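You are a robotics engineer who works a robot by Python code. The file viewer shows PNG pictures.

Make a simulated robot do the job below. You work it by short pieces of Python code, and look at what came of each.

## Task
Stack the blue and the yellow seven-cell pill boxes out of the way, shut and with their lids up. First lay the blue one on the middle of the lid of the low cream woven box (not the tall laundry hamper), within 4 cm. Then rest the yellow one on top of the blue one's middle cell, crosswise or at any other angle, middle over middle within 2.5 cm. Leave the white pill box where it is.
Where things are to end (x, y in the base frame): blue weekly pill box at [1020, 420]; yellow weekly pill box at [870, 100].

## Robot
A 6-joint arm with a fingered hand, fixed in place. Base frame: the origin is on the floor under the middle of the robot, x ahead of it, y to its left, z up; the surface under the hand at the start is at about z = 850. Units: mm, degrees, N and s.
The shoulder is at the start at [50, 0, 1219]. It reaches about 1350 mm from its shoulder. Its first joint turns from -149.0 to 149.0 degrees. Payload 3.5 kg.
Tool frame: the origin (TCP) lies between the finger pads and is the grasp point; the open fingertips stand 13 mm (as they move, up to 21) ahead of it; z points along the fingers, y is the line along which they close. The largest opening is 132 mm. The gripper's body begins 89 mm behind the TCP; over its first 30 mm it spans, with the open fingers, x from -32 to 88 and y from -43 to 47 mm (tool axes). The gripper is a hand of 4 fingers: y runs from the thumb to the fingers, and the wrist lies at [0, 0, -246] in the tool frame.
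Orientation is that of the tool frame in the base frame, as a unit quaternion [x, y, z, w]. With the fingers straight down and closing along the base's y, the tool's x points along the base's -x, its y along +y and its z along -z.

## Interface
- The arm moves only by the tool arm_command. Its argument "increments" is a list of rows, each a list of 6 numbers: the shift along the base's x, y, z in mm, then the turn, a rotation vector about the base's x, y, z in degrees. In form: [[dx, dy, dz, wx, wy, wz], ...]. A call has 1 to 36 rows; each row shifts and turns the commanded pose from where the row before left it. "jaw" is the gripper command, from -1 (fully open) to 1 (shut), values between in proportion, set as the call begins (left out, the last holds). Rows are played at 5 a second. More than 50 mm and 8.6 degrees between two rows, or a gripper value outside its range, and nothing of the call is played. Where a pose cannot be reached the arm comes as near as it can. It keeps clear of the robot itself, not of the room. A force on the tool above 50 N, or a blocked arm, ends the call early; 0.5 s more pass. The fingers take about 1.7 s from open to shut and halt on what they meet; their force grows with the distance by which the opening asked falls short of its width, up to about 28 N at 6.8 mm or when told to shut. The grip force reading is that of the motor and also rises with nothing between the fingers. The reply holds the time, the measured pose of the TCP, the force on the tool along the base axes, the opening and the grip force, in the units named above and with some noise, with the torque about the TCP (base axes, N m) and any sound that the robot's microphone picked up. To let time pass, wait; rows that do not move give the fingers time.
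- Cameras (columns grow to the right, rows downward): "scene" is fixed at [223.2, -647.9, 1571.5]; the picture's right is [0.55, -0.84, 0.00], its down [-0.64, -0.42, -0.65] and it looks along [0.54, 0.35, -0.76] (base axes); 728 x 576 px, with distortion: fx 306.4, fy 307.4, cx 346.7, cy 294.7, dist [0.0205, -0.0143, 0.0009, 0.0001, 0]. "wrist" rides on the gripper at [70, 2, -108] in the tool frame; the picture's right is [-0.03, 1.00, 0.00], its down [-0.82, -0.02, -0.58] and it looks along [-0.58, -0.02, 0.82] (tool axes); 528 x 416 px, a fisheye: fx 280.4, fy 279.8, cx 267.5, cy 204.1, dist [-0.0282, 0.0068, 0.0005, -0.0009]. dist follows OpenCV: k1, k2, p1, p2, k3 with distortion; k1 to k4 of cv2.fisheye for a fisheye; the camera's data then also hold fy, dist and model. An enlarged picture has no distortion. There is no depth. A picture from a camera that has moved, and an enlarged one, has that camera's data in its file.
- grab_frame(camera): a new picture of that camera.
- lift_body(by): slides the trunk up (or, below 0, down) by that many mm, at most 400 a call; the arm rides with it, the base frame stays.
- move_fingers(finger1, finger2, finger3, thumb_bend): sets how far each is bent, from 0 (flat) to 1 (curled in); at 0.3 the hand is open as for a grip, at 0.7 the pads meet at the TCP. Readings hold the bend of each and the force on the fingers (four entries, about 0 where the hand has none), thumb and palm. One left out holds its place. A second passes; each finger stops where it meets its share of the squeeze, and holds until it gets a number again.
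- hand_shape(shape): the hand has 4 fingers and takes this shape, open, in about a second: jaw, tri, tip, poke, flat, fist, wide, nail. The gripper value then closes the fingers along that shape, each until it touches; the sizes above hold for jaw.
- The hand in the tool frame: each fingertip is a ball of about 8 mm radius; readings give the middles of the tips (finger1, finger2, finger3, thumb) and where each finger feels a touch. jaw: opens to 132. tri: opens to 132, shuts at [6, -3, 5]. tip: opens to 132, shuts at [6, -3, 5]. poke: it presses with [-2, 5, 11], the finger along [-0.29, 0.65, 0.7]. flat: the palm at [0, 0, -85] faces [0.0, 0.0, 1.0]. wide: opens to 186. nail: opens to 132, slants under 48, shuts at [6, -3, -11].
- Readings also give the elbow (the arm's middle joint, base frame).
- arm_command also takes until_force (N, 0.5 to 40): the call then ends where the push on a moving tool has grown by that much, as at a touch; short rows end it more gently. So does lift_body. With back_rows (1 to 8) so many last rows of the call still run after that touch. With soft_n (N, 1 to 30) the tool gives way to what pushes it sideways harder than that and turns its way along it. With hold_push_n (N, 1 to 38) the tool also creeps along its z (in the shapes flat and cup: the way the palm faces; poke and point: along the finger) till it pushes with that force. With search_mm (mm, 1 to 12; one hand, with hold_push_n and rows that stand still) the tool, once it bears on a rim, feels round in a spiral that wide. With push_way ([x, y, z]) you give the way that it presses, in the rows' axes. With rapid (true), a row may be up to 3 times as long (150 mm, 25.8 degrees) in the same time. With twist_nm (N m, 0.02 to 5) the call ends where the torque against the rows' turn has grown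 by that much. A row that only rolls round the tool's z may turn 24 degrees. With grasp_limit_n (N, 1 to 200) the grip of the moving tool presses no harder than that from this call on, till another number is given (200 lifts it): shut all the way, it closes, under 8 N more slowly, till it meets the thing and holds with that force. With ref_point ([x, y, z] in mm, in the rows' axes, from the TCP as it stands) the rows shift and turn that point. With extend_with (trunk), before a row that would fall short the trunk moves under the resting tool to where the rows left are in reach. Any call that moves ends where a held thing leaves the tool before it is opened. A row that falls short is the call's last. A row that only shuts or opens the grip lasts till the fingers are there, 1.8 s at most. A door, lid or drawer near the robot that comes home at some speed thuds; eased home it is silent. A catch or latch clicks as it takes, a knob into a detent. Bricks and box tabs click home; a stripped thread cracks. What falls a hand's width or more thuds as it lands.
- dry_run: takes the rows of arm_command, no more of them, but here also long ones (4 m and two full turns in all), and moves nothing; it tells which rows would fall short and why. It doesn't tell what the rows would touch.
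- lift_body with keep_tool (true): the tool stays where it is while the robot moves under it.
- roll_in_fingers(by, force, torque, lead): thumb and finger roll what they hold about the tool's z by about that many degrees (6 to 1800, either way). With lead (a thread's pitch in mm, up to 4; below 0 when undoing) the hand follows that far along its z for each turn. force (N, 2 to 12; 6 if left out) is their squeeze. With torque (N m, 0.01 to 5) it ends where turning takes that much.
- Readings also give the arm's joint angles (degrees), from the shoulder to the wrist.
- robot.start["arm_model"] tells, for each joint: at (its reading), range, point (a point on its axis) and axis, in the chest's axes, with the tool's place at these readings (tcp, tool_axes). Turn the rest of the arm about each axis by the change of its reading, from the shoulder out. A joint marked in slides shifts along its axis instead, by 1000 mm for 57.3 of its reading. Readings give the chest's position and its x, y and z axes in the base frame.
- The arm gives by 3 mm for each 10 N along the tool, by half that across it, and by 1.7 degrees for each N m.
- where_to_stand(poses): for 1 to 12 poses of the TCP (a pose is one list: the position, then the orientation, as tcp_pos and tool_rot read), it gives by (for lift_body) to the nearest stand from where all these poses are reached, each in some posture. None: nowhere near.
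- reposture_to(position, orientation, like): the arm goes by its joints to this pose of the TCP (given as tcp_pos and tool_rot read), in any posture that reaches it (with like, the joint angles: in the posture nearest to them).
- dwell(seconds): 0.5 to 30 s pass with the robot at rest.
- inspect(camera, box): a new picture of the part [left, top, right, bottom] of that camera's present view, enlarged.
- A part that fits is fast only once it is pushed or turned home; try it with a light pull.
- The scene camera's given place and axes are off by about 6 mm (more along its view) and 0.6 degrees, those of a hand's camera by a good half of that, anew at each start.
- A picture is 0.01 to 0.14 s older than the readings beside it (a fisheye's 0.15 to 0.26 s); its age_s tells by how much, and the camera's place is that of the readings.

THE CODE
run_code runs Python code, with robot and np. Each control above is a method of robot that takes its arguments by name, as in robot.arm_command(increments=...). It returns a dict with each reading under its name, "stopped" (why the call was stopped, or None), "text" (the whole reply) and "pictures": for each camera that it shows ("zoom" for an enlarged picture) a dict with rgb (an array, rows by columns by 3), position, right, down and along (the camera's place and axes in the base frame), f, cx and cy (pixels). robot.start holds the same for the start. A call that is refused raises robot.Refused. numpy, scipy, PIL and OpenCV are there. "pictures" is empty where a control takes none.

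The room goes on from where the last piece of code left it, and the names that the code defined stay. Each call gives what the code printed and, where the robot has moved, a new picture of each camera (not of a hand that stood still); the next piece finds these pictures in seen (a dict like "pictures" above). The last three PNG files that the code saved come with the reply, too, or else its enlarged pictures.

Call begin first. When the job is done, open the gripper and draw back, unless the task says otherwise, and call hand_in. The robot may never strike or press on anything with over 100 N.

Request:
begin()

```text
The code runs in /workdir/runs/start0.
clock: 0.0
tcp_pos: [947.9, 174.6, 973.2]
tool_rot: [0.0, 1.0, 0.0, -0.001]
force: [0.1, 0.2, -0.4]
wrist_torque: [0.0, 0.02, 0.03]
gripper_width: 132.0
gripper_force: 0.0
shape: jaw
bend: [0.3, 0.3, 0.3, 0.3]
finger forces: [0.0, 0.0, 0.0, 0.0, 0.0, 0.0]
fingertips: [[18.5, 73.7, 5.7], [-18.6, 73.7, 5.0], [-18.4, -73.5, 5.1], [18.4, -73.9, 4.3]]
joint angles: [-11.0, 0.0, 11.1, 13.9, 0.0, -90.0, -79.0]
elbow: [844.9, 153.5, 1216.5]
trunk travel left (down, up): [-884.0, 86.0]
chest position: [0.4, -0.1, 1219.6]
chest axes: [[1.0, 0.0, 0.0], [0.0, 1.0, 0.0], [0.0, 0.0, 1.0]]
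at 0 s; pictures: scene, wrist
```

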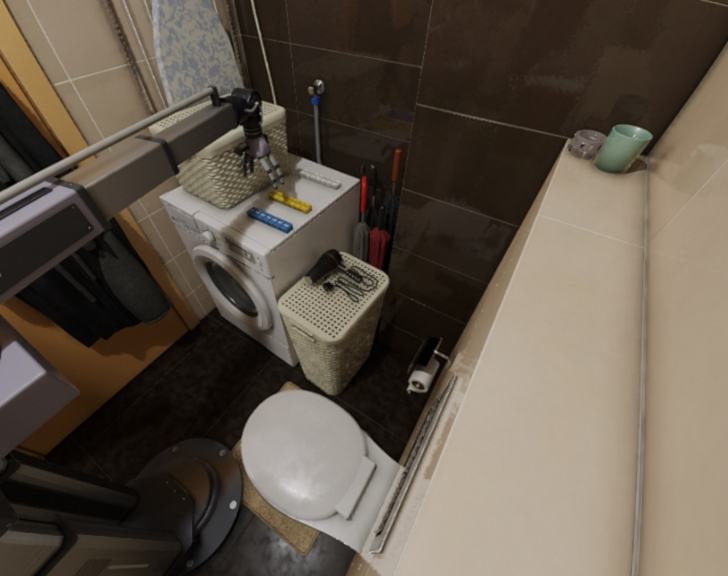

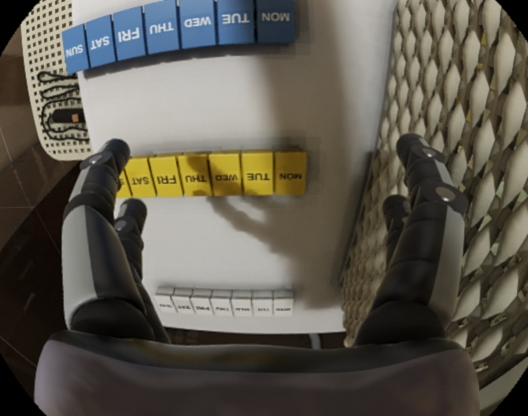

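```python
print(robot.start['arm_model'])
print({k:(v if k not in('pictures','text') else None) for k,v in robot.start.items()})
for k,p in robot.start['pictures'].items():
    print(k,{a:b for a,b in p.items() if a!='rgb'})
r=robot.inspect(camera='scene',box=[130,60,370,260])
print({a:b for a,b in r['pictures']['zoom'].items() if a!='rgb'})
r=robot.inspect(camera='scene',box=[230,150,350,250])
```

```text
{'at': [-10.98, 0.0, 11.05, 13.88, 0.04, -89.96, -79.01], 'range': [[-147.0, 147.0], [0.0, 0.0], [0.0, 18.0], [0.0, 18.0], [-164.0, 164.0], [-115.0, 115.0], [-172.0, 172.0]], 'point': [[50.0, 0.0, -110.0], [50.0, 0.0, 0.0], [592.8, 105.3, 0.0], [850.2, 155.3, 0.0], [850.2, 155.3, 0.0], [948.4, 174.3, 0.0], [948.4, 174.4, -65.0]], 'axis': [[0.0, 0.0, -1.0], [0.0, 0.0, 0.0], [0.9817, 0.1905, 0.0], [0.9817, 0.1905, 0.0], [0.9817, 0.1905, 0.0], [0.1905, -0.9817, -0.0008], [0.0006, 0.0009, -1.0]], 'slides': [False, False, True, True, False, False, False], 'tcp': [948.5, 174.5, -246.4], 'tool_axes': [[-1.0, 0.0001, -0.0006], [0.0001, 1.0, 0.0009], [0.0006, 0.0009, -1.0]]}
{'stopped': None, 'text': None, 'clock': 0.0, 'tcp_pos': [947.9, 174.6, 973.2], 'tool_rot': [0.0, 1.0, 0.0, -0.001], 'force': [0.1, 0.2, -0.4], 'wrist_torque': [0.0, 0.02, 0.03], 'gripper_width': 132.0, 'gripper_force': 0.0, 'shape': 'jaw', 'bend': [0.3, 0.3, 0.3, 0.3], 'finger forces': [0.0, 0.0, 0.0, 0.0, 0.0, 0.0], 'fingertips': [[18.5, 73.7, 5.7], [-18.6, 73.7, 5.0], [-18.4, -73.5, 5.1], [18.4, -73.9, 4.3]], 'joint angles': [-11.0, 0.0, 11.1, 13.9, 0.0, -90.0, -79.0], 'elbow': [844.9, 153.5, 1216.5], 'trunk travel left (down, up)': [-884.0, 86.0], 'chest position': [0.4, -0.1, 1219.6], 'chest axes': [[1.0, 0.0, 0.0], [0.0, 1.0, 0.0], [0.0, 0.0, 1.0]], 'pictures': None, 'arm_model': {'at': [-10.98, 0.0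, 11.05, 13.88, 0.04, -89.96, -79.01], 'range': [[-147.0, 147.0], [0.0, 0.0], [0.0, 18.0], [0.0, 18.0], [-164.0, 164.0], [-115.0, 115.0], [-172.0, 172.0]], 'point': [[50.0, 0.0, -110.0], [50.0, 0.0, 0.0], [592.8, 105.3, 0.0], [850.2, 155.3, 0.0], [850.2, 155.3, 0.0], [948.4, 174.3, 0.0], [948.4, 174.4, -65.0]], 'axis': [[0.0, 0.0, -1.0], [0.0, 0.0, 0.0], [0.9817, 0.1905, 0.0], [0.9817, 0.1905, 0.0], [0.9817, 0.1905, 0.0], [0.1905, -0.9817, -0.0008], [0.0006, 0.0009, -1.0]], 'slides': [False, False, True, True, False, False, False], 'tcp': [948.5, 174.5, -246.4], 'tool_axes': [[-1.0, 0.0001, -0.0006], [0.0001, 1.0, 0.0009], [0.0006, 0.0009, -1.0]]}}
scene {'position': array([ 223.2, -647.9, 1571.5]), 'right': array([ 0.5465, -0.8375,  0.    ]), 'down': array([-0.6399, -0.4176, -0.6451]), 'along': array([ 0.5402,  0.3525, -0.7641]), 'f': 306.4, 'cx': 346.7, 'cy': 294.7, 'fy': 307.4, 'dist': array([ 0.0205, -0.0143,  0.0009,  0.0001,  0.    ]), 'model': 'radial', 'age_s': 0.051}
wrist {'position': array([ 878.7,  176.1, 1080.6]), 'right': array([2.590e-02, 9.997e-01, 3.000e-04]), 'down': array([ 0.8155, -0.0212,  0.5784]), 'along': array([ 0.5782, -0.0147, -0.8158]), 'f': 280.4, 'cx': 267.5, 'cy': 204.1, 'fy': 279.8, 'dist': array([-0.0282,  0.0068,  0.0005, -0.0009]), 'model': 'fisheye', 'age_s': 0.21}
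{'position': array([ 223.2, -647.9, 1571.5]), 'right': array([ 0.5465, -0.8375,  0.    ]), 'down': array([-0.6399, -0.4176, -0.6451]), 'along': array([ 0.5402,  0.3525, -0.7641]), 'f': 885.7, 'cx': 642.2, 'cy': 674.4, 'age_s': 0.051}
at 0 s; pictures: 002_zoom.png, 003_zoom.png
```

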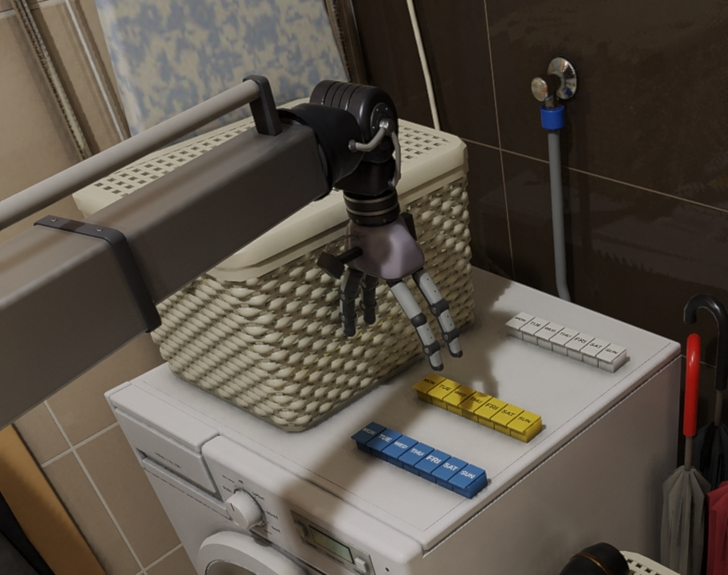

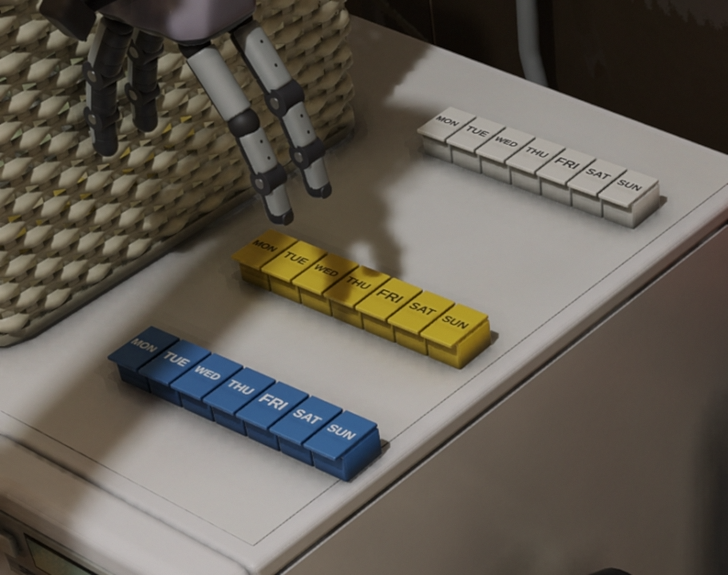

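```python
import cv2
from PIL import Image, ImageDraw
from scipy.spatial.transform import Rotation as Rot
np.set_printoptions(precision=1,suppress=True,linewidth=150)
def ray(p,uv):
    u,v=uv
    f=p['f'];fy=p.get('fy',f)
    K=np.array([[f,0,p['cx']],[0,fy,p['cy']],[0,0,1.]])
    pts=np.array([[[u,v]]],dtype=np.float64)
    m=p.get('model')
    if m=='fisheye': xy=cv2.fisheye.undistortPoints(pts,K,np.array(p['dist'],float))[0,0]
    elif m=='radial': xy=cv2.undistortPoints(pts,K,np.array(p['dist'],float))[0,0]
    else: xy=np.array([(u-p['cx'])/f,(v-p['cy'])/fy])
    d=np.array(p['along'])+xy[0]*np.array(p['right'])+xy[1]*np.array(p['down'])
    return np.array(p['position'],float),d/np.linalg.norm(d)
def onz(p,uv,z):
    o,d=ray(p,uv); return o+d*(z-o[2])/d[2]
def proj(p,X):
    X=np.atleast_2d(np.array(X,float))-np.array(p['position'])
    c=np.stack([X@p['right'],X@p['down'],X@p['along']],1)
    f=p['f'];fy=p.get('fy',f)
    K=np.array([[f,0,p['cx']],[0,fy,p['cy']],[0,0,1.]])
    m=p.get('model')
    if m=='fisheye':
        r=np.hypot(c[:,0],c[:,1]);th=np.arctan2(r,c[:,2]);k=p['dist']
        td=th*(1+k[0]*th**2+k[1]*th**4+k[2]*th**6+k[3]*th**8)
        return np.stack([f*td*c[:,0]/r+p['cx'],fy*td*c[:,1]/r+p['cy']],1)
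    if m=='radial':
        return cv2.projectPoints(c,np.zeros(3),np.zeros(3),K,np.array(p['dist'],float))[0][:,0]
    return np.stack([f*c[:,0]/c[:,2]+p['cx'],fy*c[:,1]/c[:,2]+p['cy']],1)
def tri(obs):
    A=np.zeros((3,3));b=np.zeros(3);rs=[]
    for p,uv in obs:
        o,d=ray(p,uv);M=np.eye(3)-np.outer(d,d);A+=M;b+=M@o;rs.append((o,M))
    X=np.linalg.solve(A,b)
    return X,[round(float(np.linalg.norm(M@(X-o))),1) for o,M in rs]
def show(r):
    for k in ['stopped','clock','tcp_pos','tool_rot','force','wrist_torque','gripper_width','gripper_force','bend','finger forces','fingertips','joint angles','trunk travel left (down, up)']:
        if k in r: print(k,r[k])
S0=robot.start['pictures']['scene'];W0=robot.start['pictures']['wrist']
Z1=r['pictures']['zoom']
for n,uv in dict(bMONtab=(108,357),bMONback=(153,326),bSUNback=(377,425),bSUNtab=(334,461),yMt=(233,256),yMb=(272,229),ySb=(488,316),ySt=(450,347)).items():
    print(n,onz(Z1,uv,872))
for n,uv in dict(bMt=(296,0),bMb=(295,40),bSb=(68,73),bSt=(62,31),yMt=(307,151),yMb=(305,194)).items():
    print(n,onz(W0,uv,872))
print(tri([(Z1,(153,326)),(W0,(295,40))]))
print(tri([(Z1,(377,425)),(W0,(68,73))]))
print(tri([(Z1,(272,229)),(W0,(305,194))]))
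print(tri([(Z1,(233,256)),(W0,(307,151))]))
r=robot.inspect(camera='wrist',box=[40,0,330,220]); ZW0=r['pictures']['zoom']
r=robot.inspect(camera='scene',box=[140,80,310,220]); Z2=r['pictures']['zoom']
```

```text
bMONtab [852.6 227.6 872. ]
bMONback [895.1 227.8 872. ]
bSUNback [893.7  29.9 872. ]
bSUNtab [850.5  28.9 872. ]
yMt [989.  241.2 872. ]
yMb [1030.8  241.7  872. ]
ySb [1029.2   44.1  872. ]
ySt [986.4  43.5 872. ]
bMt [853.  196.6 872. ]
bMb [884.  195.5 872. ]
bSb [883.    3.6 872. ]
bSt [842.9   3.9 872. ]
yMt [974. 206. 872.]
yMb [1016.3  206.2  872. ]
(array([879. , 197.2, 893.3]), [5.8, 5.8])
(array([881.6,  16.2, 886.1]), [1.2, 1.2])
(array([995. , 201.8, 903.5]), [0.4, 0.4])
(array([958.2, 202.5, 902.3]), [2.0, 2.0])
at 0 s; pictures: 004_zoom.png, 005_zoom.png
```

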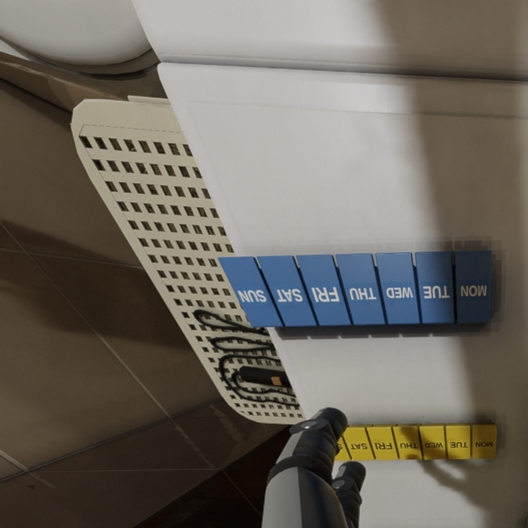

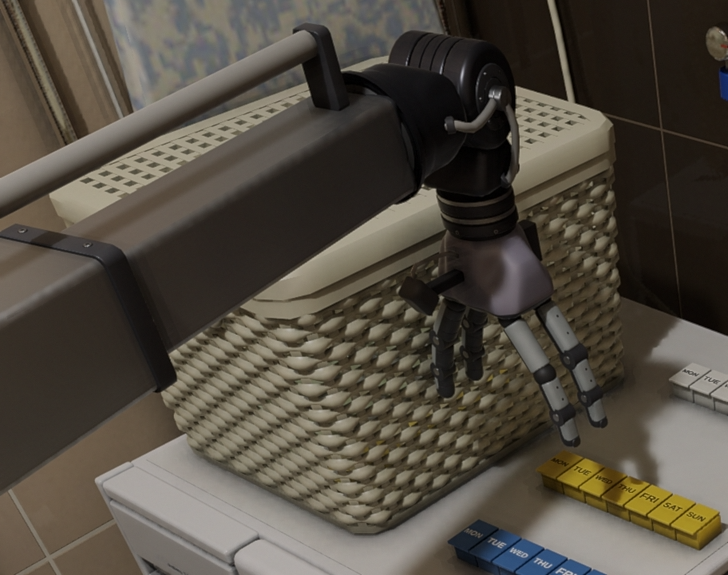

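```python
state={'r':robot.start}
def pose():
    r=state['r']; return np.array(r['tcp_pos'],float),Rot.from_quat(r['tool_rot'])
cmd={'p':np.array([948.,174.5,973.2]),'R':Rot.from_quat([0,1,0,0])}
def rows_to(p,R=None,step=30,ang=6,p0=None,R0=None):
    if p0 is None: p0,R0=pose()
    if R is None: R=R0
    dp=np.array(p,float)-p0; w=(R*R0.inv()).as_rotvec(degrees=True)
    n=int(max(1,np.ceil(np.linalg.norm(dp)/step),np.ceil(np.linalg.norm(w)/ang)))
    return [list(map(float,np.r_[dp/n,w/n]))]*n
def arm(rows,**k):
    r=robot.arm_command(increments=rows,**k); state['r']=r; return r
def go(p,R=None,step=30,ang=6,**k):
    return arm(rows_to(p,R,step,ang),**k)
def grab(c='wrist'):
    return robot.grab_frame(camera=c)['pictures'][c]
def save(p,name,scale=1):
    im=Image.fromarray(p['rgb'] if isinstance(p,dict) else p)
    if scale!=1: im=im.resize((int(im.width*scale),int(im.height*scale)),Image.LANCZOS)
    im.save(name)
Rd=Rot.from_quat([0,1,0,0])
print(robot.dry_run(increments=[[0,-75,0,0,0,0],[0,0,80,0,0,0]])['text'])
r=go([948,100,973],Rd);show(r)
W1=grab()
r=go([880,100,1040],Rd,extend_with='trunk');show(r)
W2=grab()
save(W1,'w1.png',2);save(W2,'w2.png',2)
```

```text
would fall short: row 2 (row 2: the arm can't take that pose from this posture; short by 80.0 mm and 0.0 degrees; no clear posture reaches the last pose from here; with extend_with the robot looks for a place from which the rows are in reach)
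fingertips at the last pose, as now bent (base frame): [[931.0, 174.0, 1048.0], [967.0, 174.0, 1048.0], [966.0, 26.0, 1048.0], [930.0, 26.0, 1048.0]]
stopped None
clock 1.2
tcp_pos [947.6, 102.0, 972.7]
tool_rot [0.0, 1.0, 0.0, -0.001]
force [0.2, 0.0, 0.0]
wrist_torque [-0.01, 0.0, 0.0]
gripper_width 132.0
gripper_force 0.0
bend [0.3, 0.3, 0.3, 0.3]
finger forces [0.0, 0.0, 0.0, 0.0, 0.1, 0.1]
fingertips [[18.5, 73.7, 5.7], [-18.6, 73.7, 5.0], [-18.4, -73.5, 5.1], [18.4, -73.9, 4.3]]
joint angles [-6.5, 0.0, 10.7, 13.5, 0.1, -90.0, -83.6]
trunk travel left (down, up) [-884.0, 86.0]
stopped None
clock 1.5
tcp_pos [947.6, 102.1, 972.7]
tool_rot [0.0, 1.0, -0.001, -0.001]
force [0.2, 0.7, 0.7]
wrist_torque [0.06, 0.0, 0.0]
gripper_width 132.0
gripper_force 0.0
bend [0.3, 0.3, 0.3, 0.3]
finger forces [0.1, 0.0, 0.1, 0.1, 0.0, 0.0]
fingertips [[18.5, 73.7, 5.7], [-18.6, 73.7, 5.0], [-18.4, -73.5, 5.1], [18.4, -73.9, 4.3]]
joint angles [-6.5, 0.0, 10.7, 13.5, 0.0, -90.0, -83.5]
trunk travel left (down, up) [-884.0, 86.0]
at 2 s; pictures: scene, wrist, w1.png, w2.png
```

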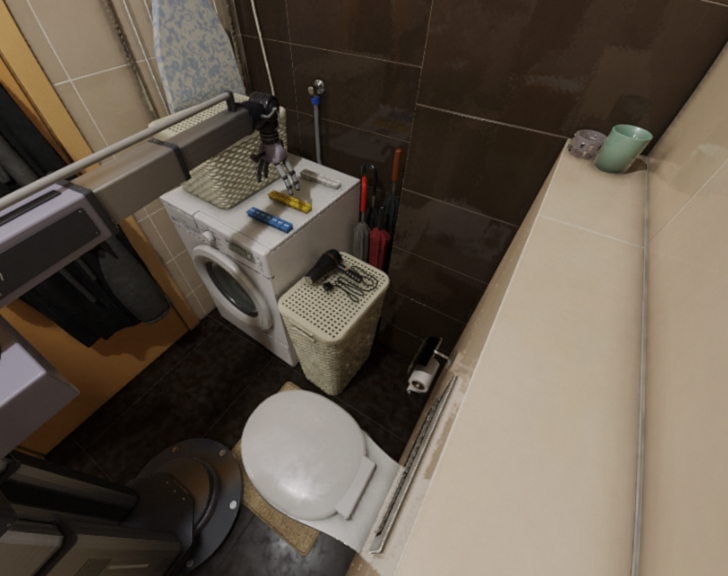

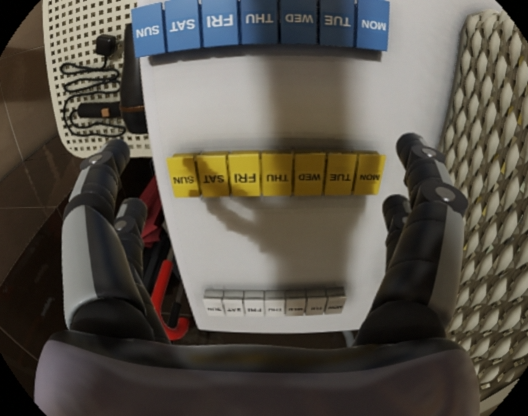

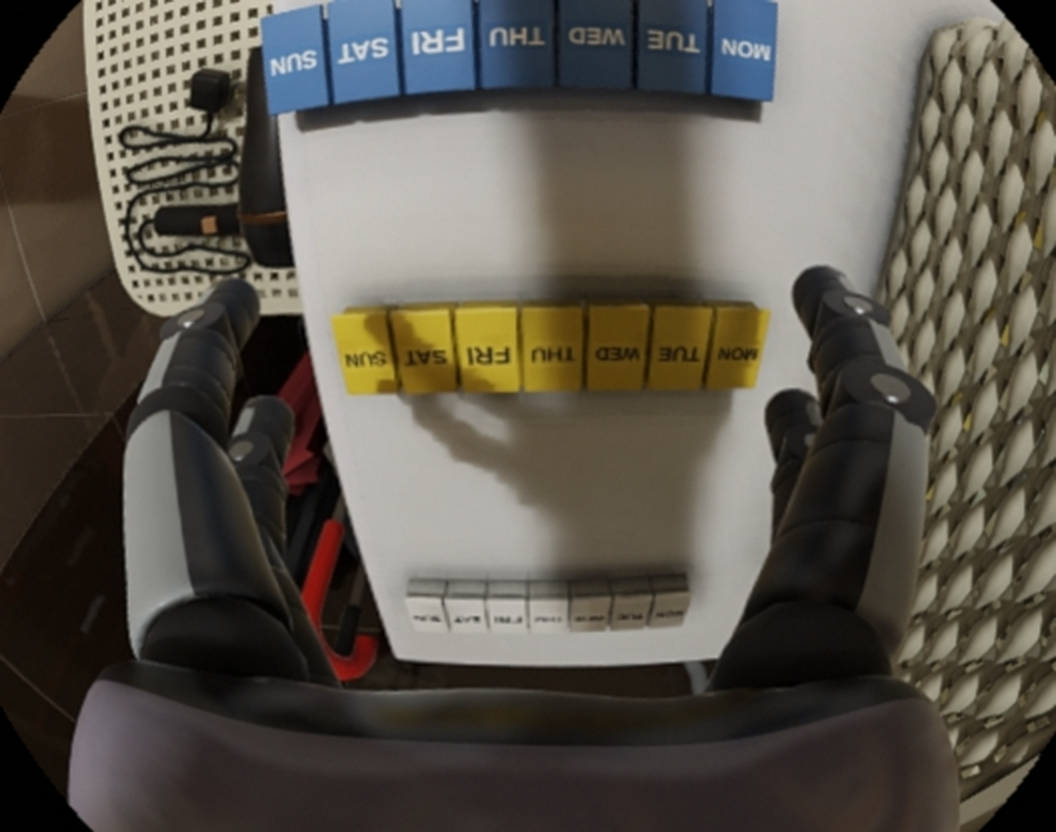

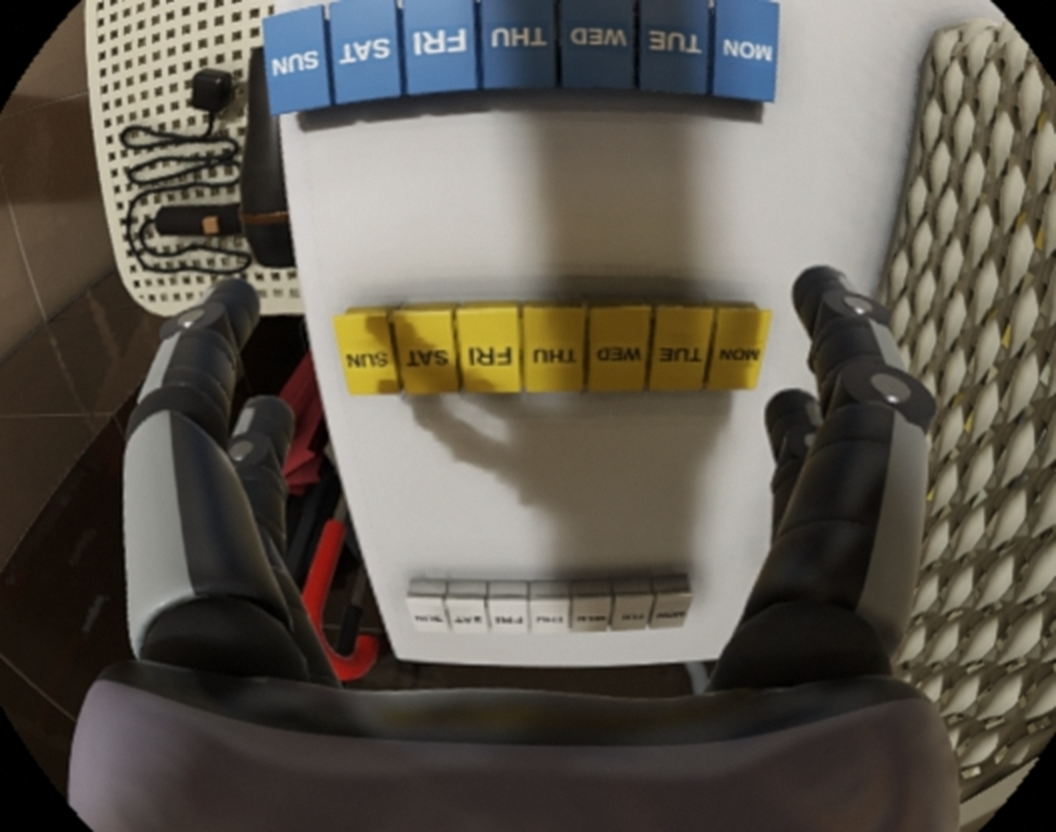

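```python
print(r['text'])
r=robot.lift_body(by=84);state['r']=r;print(r['text'])
W2=grab()
r=go([860,100,pose()[0][2]],Rd);print(r['text'])
W3=grab()
save(W2,'w2.png',2);save(W3,'w3.png',2)
```

```text
clock: 1.5
tcp_pos: [947.6, 102.1, 972.7]
tool_rot: [0.0, 1.0, -0.001, -0.001]
force: [0.2, 0.7, 0.7]
wrist_torque: [0.06, 0.0, 0.0]
gripper_width: 132.0
gripper_force: 0.0
shape: jaw
bend: [0.3, 0.3, 0.3, 0.3]
finger forces: [0.1, 0.0, 0.1, 0.1, 0.0, 0.0]
fingertips: [[18.5, 73.7, 5.7], [-18.6, 73.7, 5.0], [-18.4, -73.5, 5.1], [18.4, -73.9, 4.3]]
joint angles: [-6.5, 0.0, 10.7, 13.5, 0.0, -90.0, -83.5]
elbow: [845.0, 91.1, 1217.0]
out of reach, approached as far as the arm can: row 1 (row 1: the arm can't take that pose from this posture; short by 26.0 mm and 0.0 degrees)
joints allow a turn about the tool's z of: [250.0, -80.0]
moved under the tool (ahead, left, up): [0.0, 0.0, 0.0]
trunk travel left (down, up): [-884.0, 86.0]
chest position: [0.4, 0.0, 1219.6]
chest axes: [[1.0, 0.0, 0.0], [0.0, 1.0, -0.0001], [0.0, 0.0001, 1.0]]
clock: 3.0
tcp_pos: [947.9, 102.9, 1056.0]
tool_rot: [0.0, 1.0, -0.001, -0.001]
force: [0.6, -0.1, 0.9]
wrist_torque: [0.01, 0.0, 0.0]
gripper_width: 132.0
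gripper_force: 0.2
shape: jaw
bend: [0.3, 0.3, 0.3, 0.3]
finger forces: [0.1, 0.0, 0.0, 0.0, 0.0, 0.1]
fingertips: [[18.5, 73.7, 5.7], [-18.6, 73.7, 5.0], [-18.4, -73.5, 5.1], [18.4, -73.9, 4.3]]
joint angles: [-6.5, 0.0, 10.7, 13.5, 0.0, -90.0, -83.5]
elbow: [849.3, 89.7, 1301.6]
trunk travel left (down, up): [-968.0, 2.0]
chest position: [-0.9, 0.7, 1303.5]
chest axes: [[1.0, 0.0, -0.0001], [0.0, 1.0, -0.0001], [0.0001, 0.0001, 1.0]]
clock: 4.2
tcp_pos: [857.6, 96.6, 1056.1]
tool_rot: [0.0, 1.0, 0.0, 0.001]
force: [-0.1, 0.2, 0.0]
wrist_torque: [0.01, -0.08, 0.01]
gripper_width: 132.0
gripper_force: 0.1
shape: jaw
bend: [0.3, 0.3, 0.3, 0.3]
finger forces: [0.0, 0.0, 0.0, 0.0, 0.0, 0.1]
fingertips: [[18.5, 73.7, 5.7], [-18.6, 73.7, 5.0], [-18.4, -73.5, 5.1], [18.4, -73.9, 4.3]]
joint angles: [-6.8, 0.0, 8.2, 10.9, 0.0, -89.7, -83.2]
elbow: [759.0, 85.0, 1301.8]
joints allow a turn about the tool's z of: [0.0, 0.0]
trunk travel left (down, up): [-968.0, 2.0]
chest position: [-1.0, 0.7, 1303.9]
chest axes: [[1.0, 0.0, 0.0], [0.0, 1.0, 0.0], [0.0, 0.0, 1.0]]
at 4 s; pictures: scene, wrist, w2.png, w3.png
```

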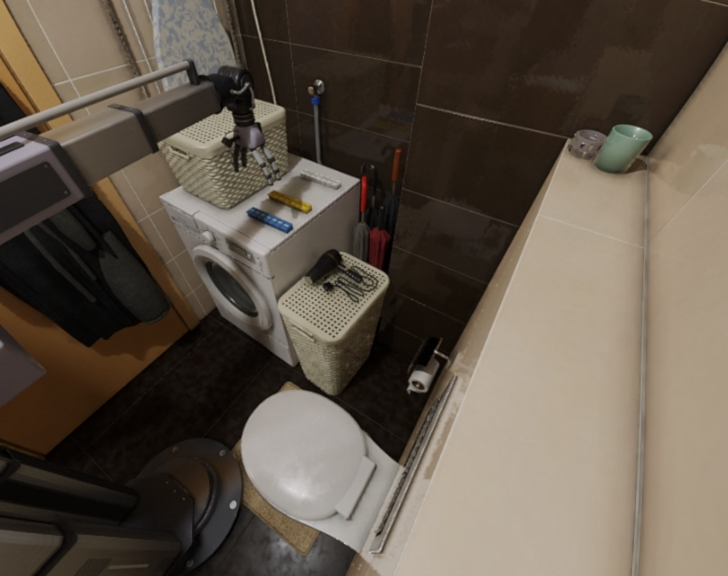

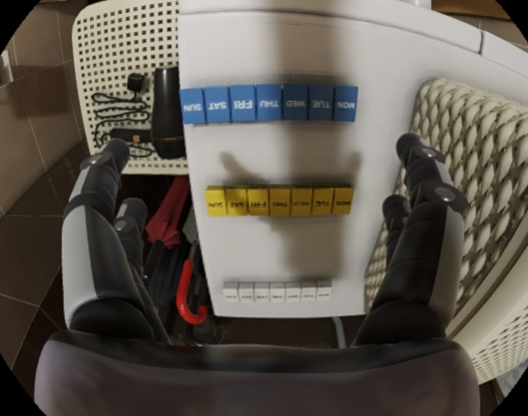

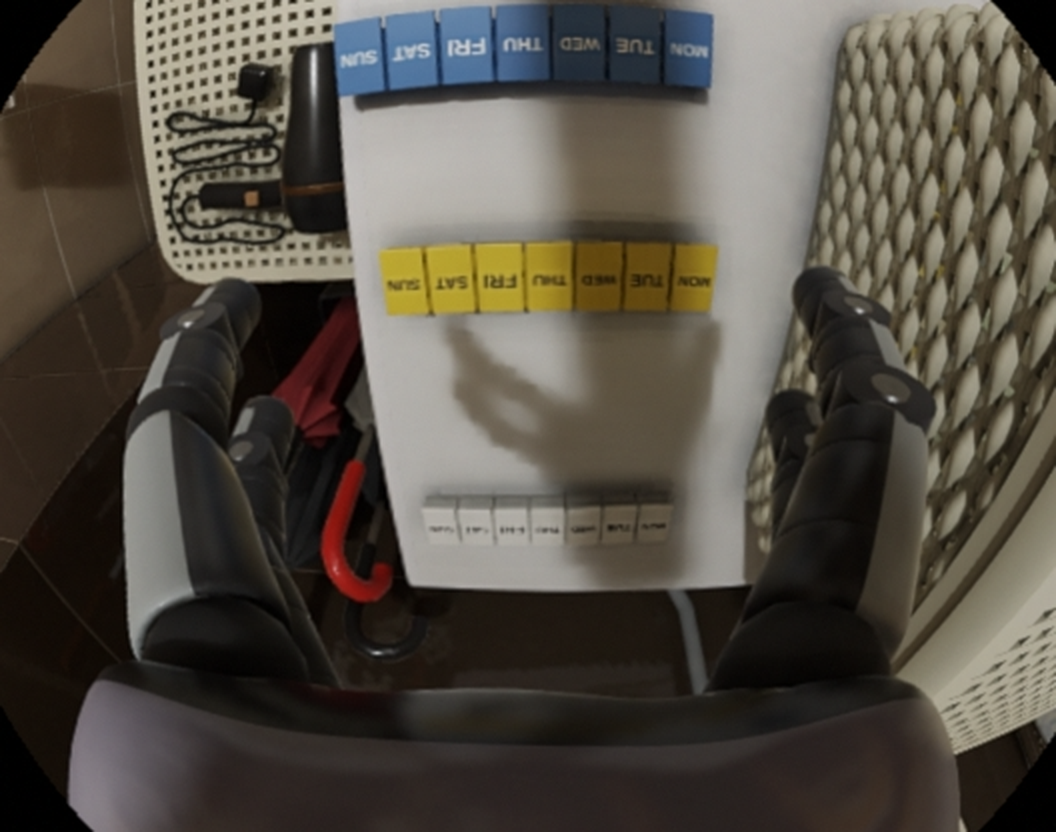

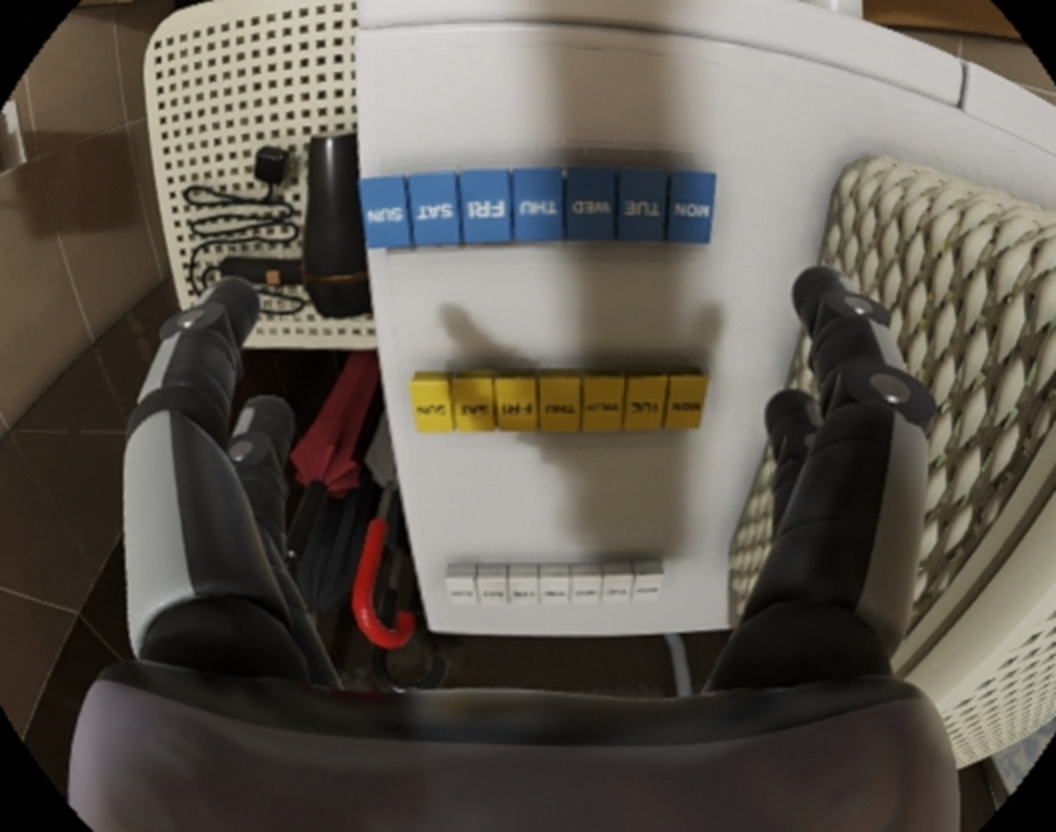

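```python
h=lambda u,v:((u-0.5)/2,(v-0.5)/2)
feat={
 'b SUN back':[(W0,(68,73)),(W1,h(269,114)),(W2,h(341,97)),(W3,h(367,248))],
 'b MON back':[(W0,(295,41)),(W1,h(774,101)),(W2,h(711,88)),(W3,h(711,242))],
 'b SUN tab':[(W1,h(261,16)),(W2,h(335,25)),(W3,h(360,179))],
 'b MON tab':[(W2,h(713,14)),(W3,h(716,173))],
 'y SUN back':[(W1,h(348,394)),(W2,h(388,315)),(W3,h(417,432))],
 'y MON back':[(W0,(305,194)),(W1,h(755,387)),(W2,h(711,310)),(W3,h(701,428))],
 'y SUN tab':[(W1,h(332,314)),(W2,h(379,250)),(W3,h(411,380))],
 'y MON tab':[(W0,(307,151)),(W1,h(769,309)),(W2,h(718,245)),(W3,h(708,376))],
}
for k,o in feat.items(): print(k,*tri(o))
r=robot.inspect(camera='scene',box=[150,85,300,215]); Z3=r['pictures']['zoom']
r=robot.inspect(camera='scene',box=[240,180,320,240]); Z4=r['pictures']['zoom']
r=robot.inspect(camera='wrist',box=[170,60,370,240]); Z5=r['pictures']['zoom']
```

```text
b SUN back [884.1   1.5 869.4] [1.1, 1.5, 2.0, 0.7]
b MON back [885.9 196.5 866.3] [1.1, 0.4, 0.9, 0.5]
b SUN tab [843.3   2.2 869.1] [1.4, 1.2, 0.9]
b MON tab [844.6 196.7 865.5] [0.2, 0.2]
y SUN back [1018.9   11.6  865.9] [1.2, 0.8, 0.8]
y MON back [1020.3  207.4  866. ] [0.3, 0.8, 0.4, 0.7]
y SUN tab [976.5  13.1 866.2] [1.3, 0.5, 1.5]
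y MON tab [978.9 207.5 863.4] [0.9, 1.1, 0.7, 0.1]
at 4 s; pictures: 017_zoom.png, 018_zoom.png, 019_zoom.png
```

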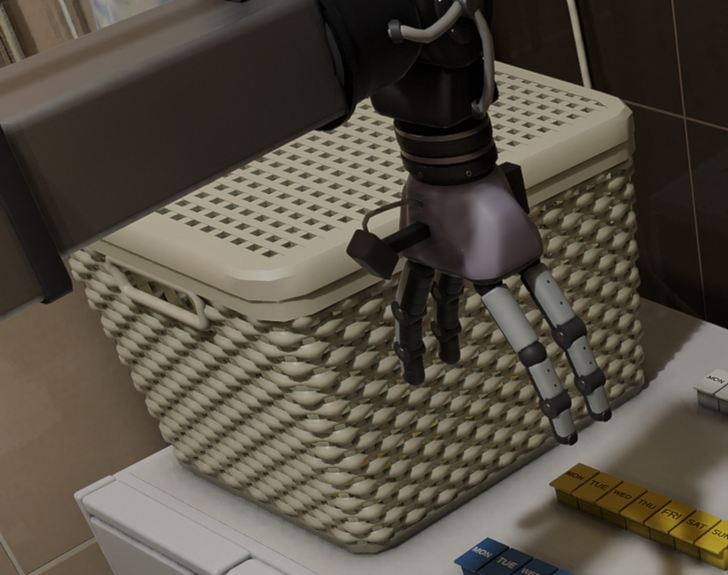

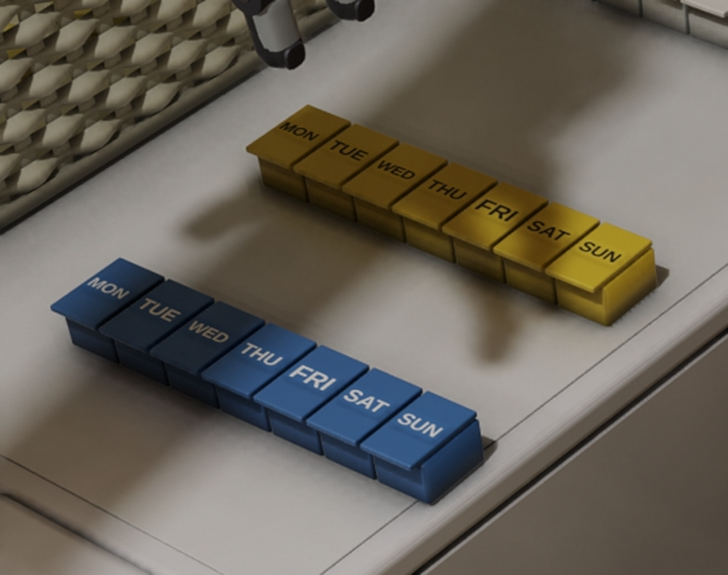

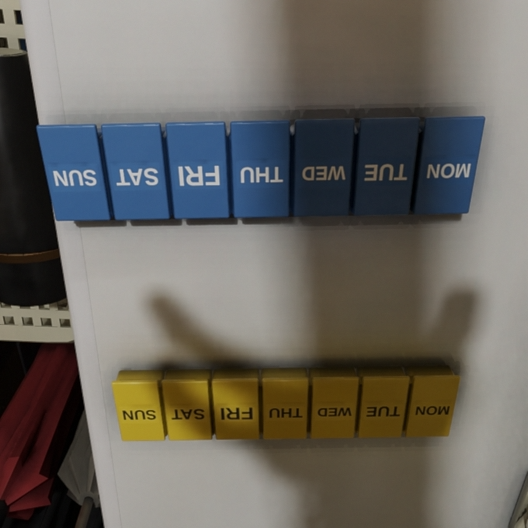

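```python
def Rt(tilt,yaw=0):
    # fingers lean toward +y (turned by yaw about base z); closing axis horizontal; camera on top
    t=np.radians(tilt)
    z=np.array([0,np.sin(t),-np.cos(t)]);x=np.array([0,np.cos(t),np.sin(t)]);y=np.cross(z,x)
    return Rot.from_euler('z',yaw,degrees=True)*Rot.from_matrix(np.c_[x,y,z])
def wrist_pt(p=None,R=None):
    if p is None: p,R=pose()
    return p+R.apply([0,0,-246.4])
def path_w(w1,R1,step=30,ang=5):
    # rows that move the wrist point on a straight line
    p0,R0=pose();w0=wrist_pt(p0,R0)
    rv=(R1*R0.inv()).as_rotvec(degrees=True)
    n=int(max(1,np.ceil(np.linalg.norm(np.array(w1)-w0)/step),np.ceil(np.linalg.norm(rv)/ang)))
    rows=[];pp=p0
    for i in range(1,n+1):
        R=Rot.from_rotvec(rv*i/n,degrees=True)*R0
        p=w0+(np.array(w1)-w0)*i/n+R.apply([0,0,246.4])
        rows.append(list(map(float,np.r_[p-pp,rv/n])));pp=p
    return rows
def brief(r):
    t=r['text'].split('\n')
    print('\n'.join(l for l in t if not l.startswith(('chest','elbow','shape','joints allow'))))
print(wrist_pt())
rows=path_w([860,-20,1303.9],Rt(0));print(robot.dry_run(increments=rows)['text'])
r=arm(rows);brief(r)
rows=path_w([860,-20,1303.9],Rt(70));print(robot.dry_run(increments=rows)['text'])
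r=arm(rows);brief(r)
W4=grab();save(W4,'w4.png',2)
```

```text
[ 857.1   96.6 1302.5]
would fall short: row 16 (row 16: the arm can't take that pose from this posture; short by 6.0 mm and 5.0 degrees; no clear posture reaches the last pose from here; with extend_with the robot looks for a place from which the rows are in reach)
fingertips at the last pose, as now bent (base frame): [[936.0, 1.0, 1054.0], [936.0, -35.0, 1054.0], [788.0, -35.0, 1053.0], [788.0, 1.0, 1053.0]]
clock: 8.6
tcp_pos: [860.8, -15.3, 1056.5]
tool_rot: [0.707, 0.707, -0.001, 0.004]
force: [0.0, 1.2, 0.6]
wrist_torque: [0.05, -0.01, 0.01]
gripper_width: 132.0
gripper_force: 0.0
bend: [0.3, 0.3, 0.3, 0.3]
finger forces: [0.0, 0.1, 0.0, 0.0, 0.1, 0.1]
fingertips: [[18.5, 73.7, 5.7], [-18.6, 73.7, 5.0], [-18.4, -73.5, 5.1], [18.4, -73.9, 4.3]]
joint angles: [1.1, 0.0, 8.2, 10.7, -0.3, -89.7, -1.0]
trunk travel left (down, up): [-968.0, 2.0]
would fall short: row 2, 5, 6, 7, 8, 9, 10, 11, 12, 13, 14, 15 (row 2: the arm can't take that pose from this posture; short by 20.0 mm and 5.0 degrees; no clear posture reaches the last pose from here; it does with the tool turned by [0.0, 5.0, 14.0] degrees about the base axes; with extend_with the robot looks for a place from which the rows are in reach)
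fingertips at the last pose, as now bent (base frame): [[935.0, 220.0, 1237.0], [935.0, 208.0, 1203.0], [787.0, 208.0, 1203.0], [787.0, 220.0, 1237.0]]
clock: 9.2
tcp_pos: [861.6, -7.1, 1057.3]
tool_rot: [0.706, 0.708, 0.012, -0.011]
force: [1.0, 0.1, -0.5]
wrist_torque: [0.0, -0.01, 0.0]
gripper_width: 132.0
gripper_force: 0.0
bend: [0.3, 0.3, 0.3, 0.3]
finger forces: [0.0, 0.0, 0.1, 0.1, 0.1, 0.0]
fingertips: [[18.5, 73.7, 5.7], [-18.6, 73.7, 5.0], [-18.4, -73.5, 5.1], [18.4, -73.9, 4.3]]
joint angles: [1.1, 0.0, 8.2, 10.7, 1.9, -90.0, -1.1]
out of reach, approached as far as the arm can: row 1 (row 1: the arm can't take that pose from this posture; short by 10.0 mm and 2.0 degrees)
trunk travel left (down, up): [-968.0, 2.0]
at 9 s; pictures: scene, wrist, w4.png
```

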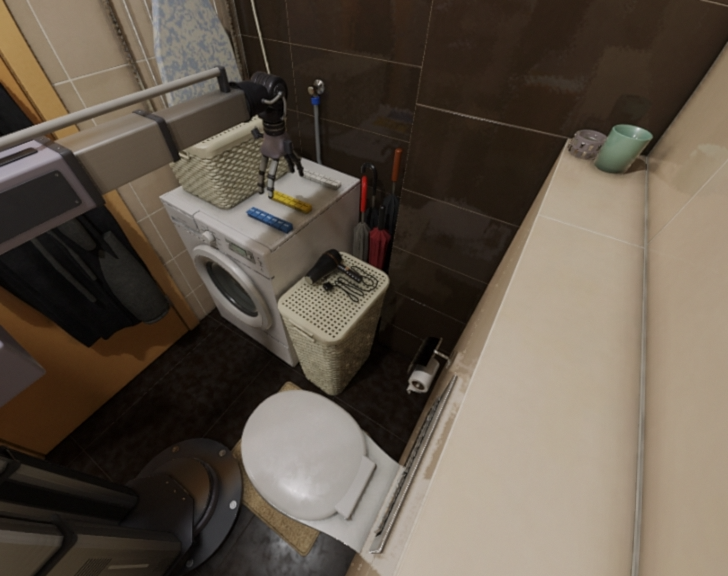

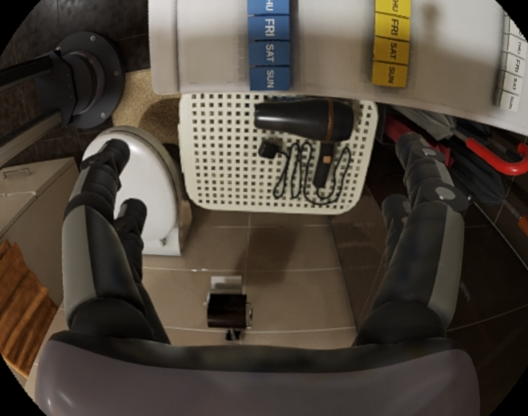

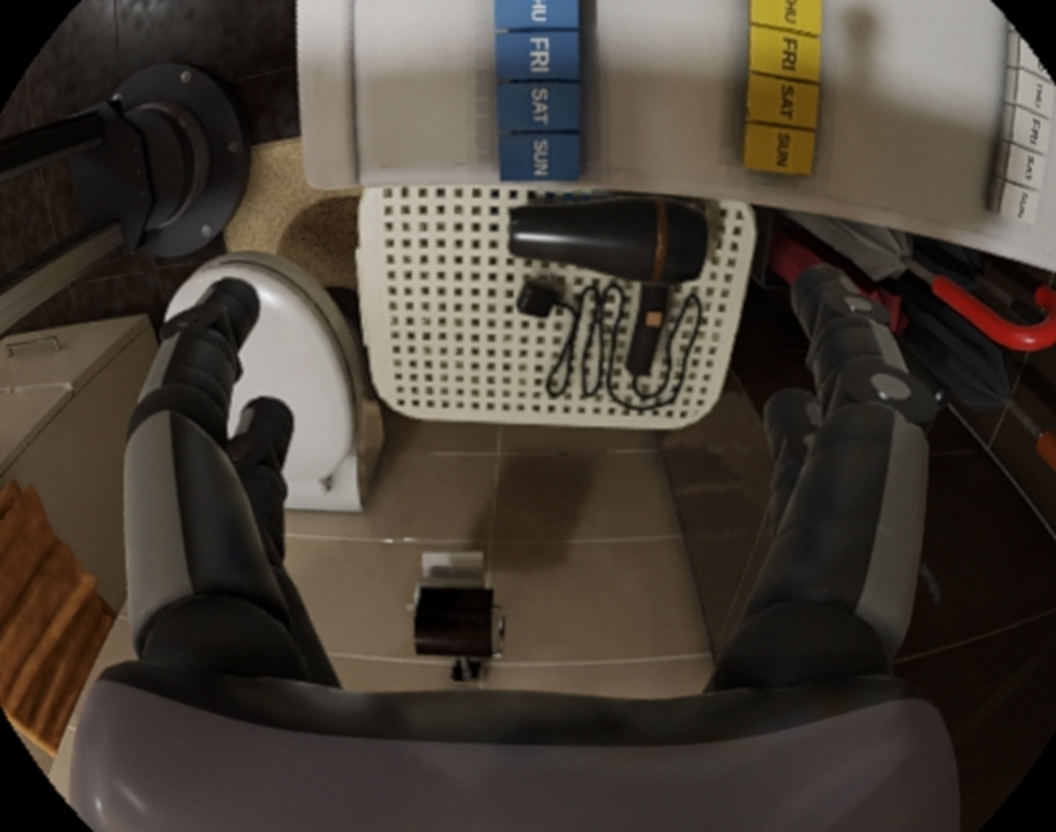

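```python
r=robot.dwell(seconds=0.5);state['r']=r;brief(r);print(r['chest position'],wrist_pt())
for dz in [0,0.3,-0.3,1,-1,2,-2,4,-4,8,-8]:
    print(dz,robot.dry_run(increments=[[0,5,dz,0,0,0]])['text'][:330].replace('\n',' | '))
```

```text
clock: 9.7
tcp_pos: [861.7, -7.2, 1057.3]
tool_rot: [0.706, 0.708, 0.012, -0.011]
force: [0.0, 0.7, -0.4]
mean force: [-0.09, 0.05, -0.2]
wrist_torque: [0.04, -0.02, 0.02]
gripper_width: 132.0
gripper_force: 0.0
bend: [0.3, 0.3, 0.3, 0.3]
finger forces: [0.1, 0.0, 0.0, 0.1, 0.0, 0.1]
fingertips: [[18.5, 73.7, 5.7], [-18.6, 73.7, 5.0], [-18.4, -73.5, 5.1], [18.4, -73.9, 4.3]]
joint angles: [1.1, 0.0, 8.2, 10.7, 1.9, -90.0, -1.1]
trunk travel left (down, up): [-968.0, 2.0]
[-1.0, 0.6, 1303.9] [ 861.4  -15.2 1303.6]
0 every row is in reach | fingertips at the last pose, as now bent (base frame): [[936.0, 16.0, 1052.0], [936.0, -20.0, 1051.0], [788.0, -20.0, 1050.0], [788.0, 16.0, 1052.0]]
0.3 every row is in reach | fingertips at the last pose, as now bent (base frame): [[936.0, 16.0, 1052.0], [936.0, -20.0, 1051.0], [788.0, -20.0, 1051.0], [788.0, 16.0, 1052.0]]
-0.3 every row is in reach | fingertips at the last pose, as now bent (base frame): [[936.0, 16.0, 1052.0], [936.0, -20.0, 1050.0], [788.0, -20.0, 1050.0], [788.0, 16.0, 1051.0]]
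1 every row is in reach | fingertips at the last pose, as now bent (base frame): [[936.0, 16.0, 1053.0], [936.0, -20.0, 1052.0], [788.0, -20.0, 1051.0], [788.0, 16.0, 1053.0]]
-1 every row is in reach | fingertips at the last pose, as now bent (base frame): [[936.0, 16.0, 1051.0], [936.0, -20.0, 1050.0], [788.0, -20.0, 1049.0], [788.0, 16.0, 1051.0]]
2 every row is in reach | fingertips at the last pose, as now bent (base frame): [[936.0, 16.0, 1054.0], [936.0, -20.0, 1053.0], [788.0, -20.0, 1052.0], [788.0, 16.0, 1054.0]]
-2 every row is in reach | fingertips at the last pose, as now bent (base frame): [[936.0, 16.0, 1050.0], [936.0, -20.0, 1049.0], [788.0, -20.0, 1048.0], [788.0, 16.0, 1050.0]]
4 would fall short: row 1 (row 1: the arm can't take that pose from this posture; short by 5.0 mm and 0.0 degrees; no clear posture reaches the last pose from here; with extend_with the robot looks for a place from which the rows are in reach) | fingertips at the last pose, as now bent (base frame): [[936.0, 16.0, 1056.0], [936.0, -
-4 would fall short: row 1 (row 1: the arm can't take that pose from this posture; short by 5.0 mm and 0.0 degrees; no clear posture reaches the last pose from here; with extend_with the robot looks for a place from which the rows are in reach) | fingertips at the last pose, as now bent (base frame): [[936.0, 16.0, 1048.0], [936.0, -
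8 would fall short: row 1 (row 1: the arm can't take that pose from this posture; short by 9.0 mm and 0.0 degrees; no clear posture reaches the last pose from here; it does with the tool turned by [0.0, 15.0, 1.0] degrees about the base axes; with extend_with the robot looks for a place from which the rows are in reach) | fingertips
-8 would fall short: row 1 (row 1: the arm can't take that pose from this posture; short by 9.0 mm and 0.0 degrees; no clear posture reaches the last pose from here; with extend_with the robot looks for a place from which the rows are in reach) | fingertips at the last pose, as now bent (base frame): [[936.0, 16.0, 1044.0], [936.0, -
at 10 s; pictures: scene, wrist
```

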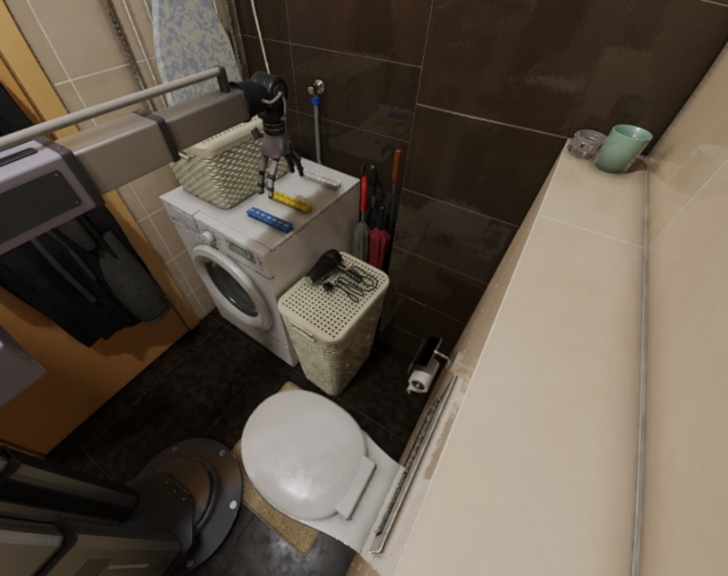

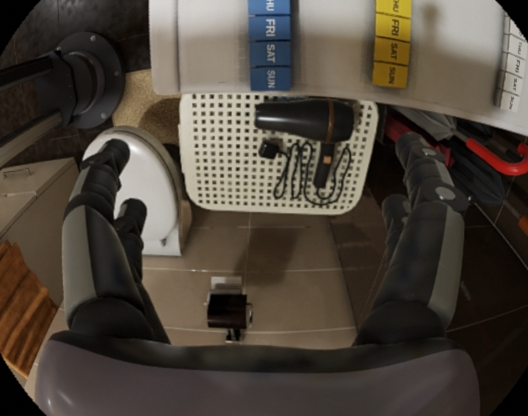

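```python
import re,ast
def cmd_pose(n=5):
    acc=[]
    for i in range(n):
        s=i/n-0.4
        t=robot.dry_run(increments=[[s,s,s,0,0,0]])['text']
        acc.append(np.array(ast.literal_eval(re.search(r'base frame\): (\[\[.*\]\])',t).group(1)))-s)
    B=np.mean(acc,0);A=np.array(state['r']['fingertips'])
    R,_=Rot.align_vectors(B-B.mean(0),A-A.mean(0))
    return B.mean(0)-R.apply(A.mean(0)),R
L=246.4
def plan_w(wxy,R1,step=30,ang=5,dzw=0.0):
    p0,R0=cmd_pose();w0=wrist_pt(p0,R0)
    w1=np.array([wxy[0],wxy[1],state['r']['chest position'][2]-0.5+dzw])
    rv=(R1*R0.inv()).as_rotvec(degrees=True)
    n=int(max(1,np.ceil(np.linalg.norm(w1-w0)/step),np.ceil(np.linalg.norm(rv)/ang)))
    rows=[];pp=p0
    for i in range(1,n+1):
        R=Rot.from_rotvec(rv*i/n,degrees=True)*R0
        w=w0+(w1-w0)*i/n; w[2]=w1[2]
        p=w+R.apply([0,0,L])
        rows.append(list(map(float,np.r_[p-pp,rv/n])));pp=p
    return rows
def move_w(wxy,R1,step=25,ang=5,settle=2,**k):
    rows=plan_w(wxy,R1,step,ang)
    t=robot.dry_run(increments=rows)['text']
    if 'every row is in reach' not in t:
        print('NOT MOVED',t);return None
    r=arm(rows+[[0]*6]*min(settle,36-len(rows)),**k);return r
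def move_t(pxy,R1,**k):
    o=R1.apply([0,0,L]);return move_w([pxy[0]-o[0],pxy[1]-o[1]],R1,**k)
p,R=cmd_pose();print(p,R.as_quat()*1000,wrist_pt(p,R))
r=move_w([860,-20],Rt(70))
if r: brief(r)
W4=grab();save(W4,'w4.png',2)
```

```text
[ 862.1   -7.1 1056.2] [707.4 706.7  13.9  -8.8] [ 860.3  -15.  1302.5]
clock: 13.1
tcp_pos: [857.1, 211.0, 1220.1]
tool_rot: [0.577, 0.58, 0.405, -0.409]
force: [-0.2, -0.3, -0.6]
mean force: [-0.15, -0.07, 0.39]
wrist_torque: [0.0, 0.02, -0.01]
gripper_width: 132.0
gripper_force: 0.1
bend: [0.3, 0.3, 0.3, 0.3]
finger forces: [0.0, 0.1, 0.1, 0.0, 0.0, 0.0]
fingertips: [[18.5, 73.7, 5.7], [-18.6, 73.7, 5.0], [-18.4, -73.5, 5.1], [18.4, -73.9, 4.3]]
joint angles: [1.5, 0.0, 8.2, 10.6, 70.3, -91.6, -0.4]
trunk travel left (down, up): [-968.0, 2.0]
at 13 s; pictures: scene, wrist, w4.png
```

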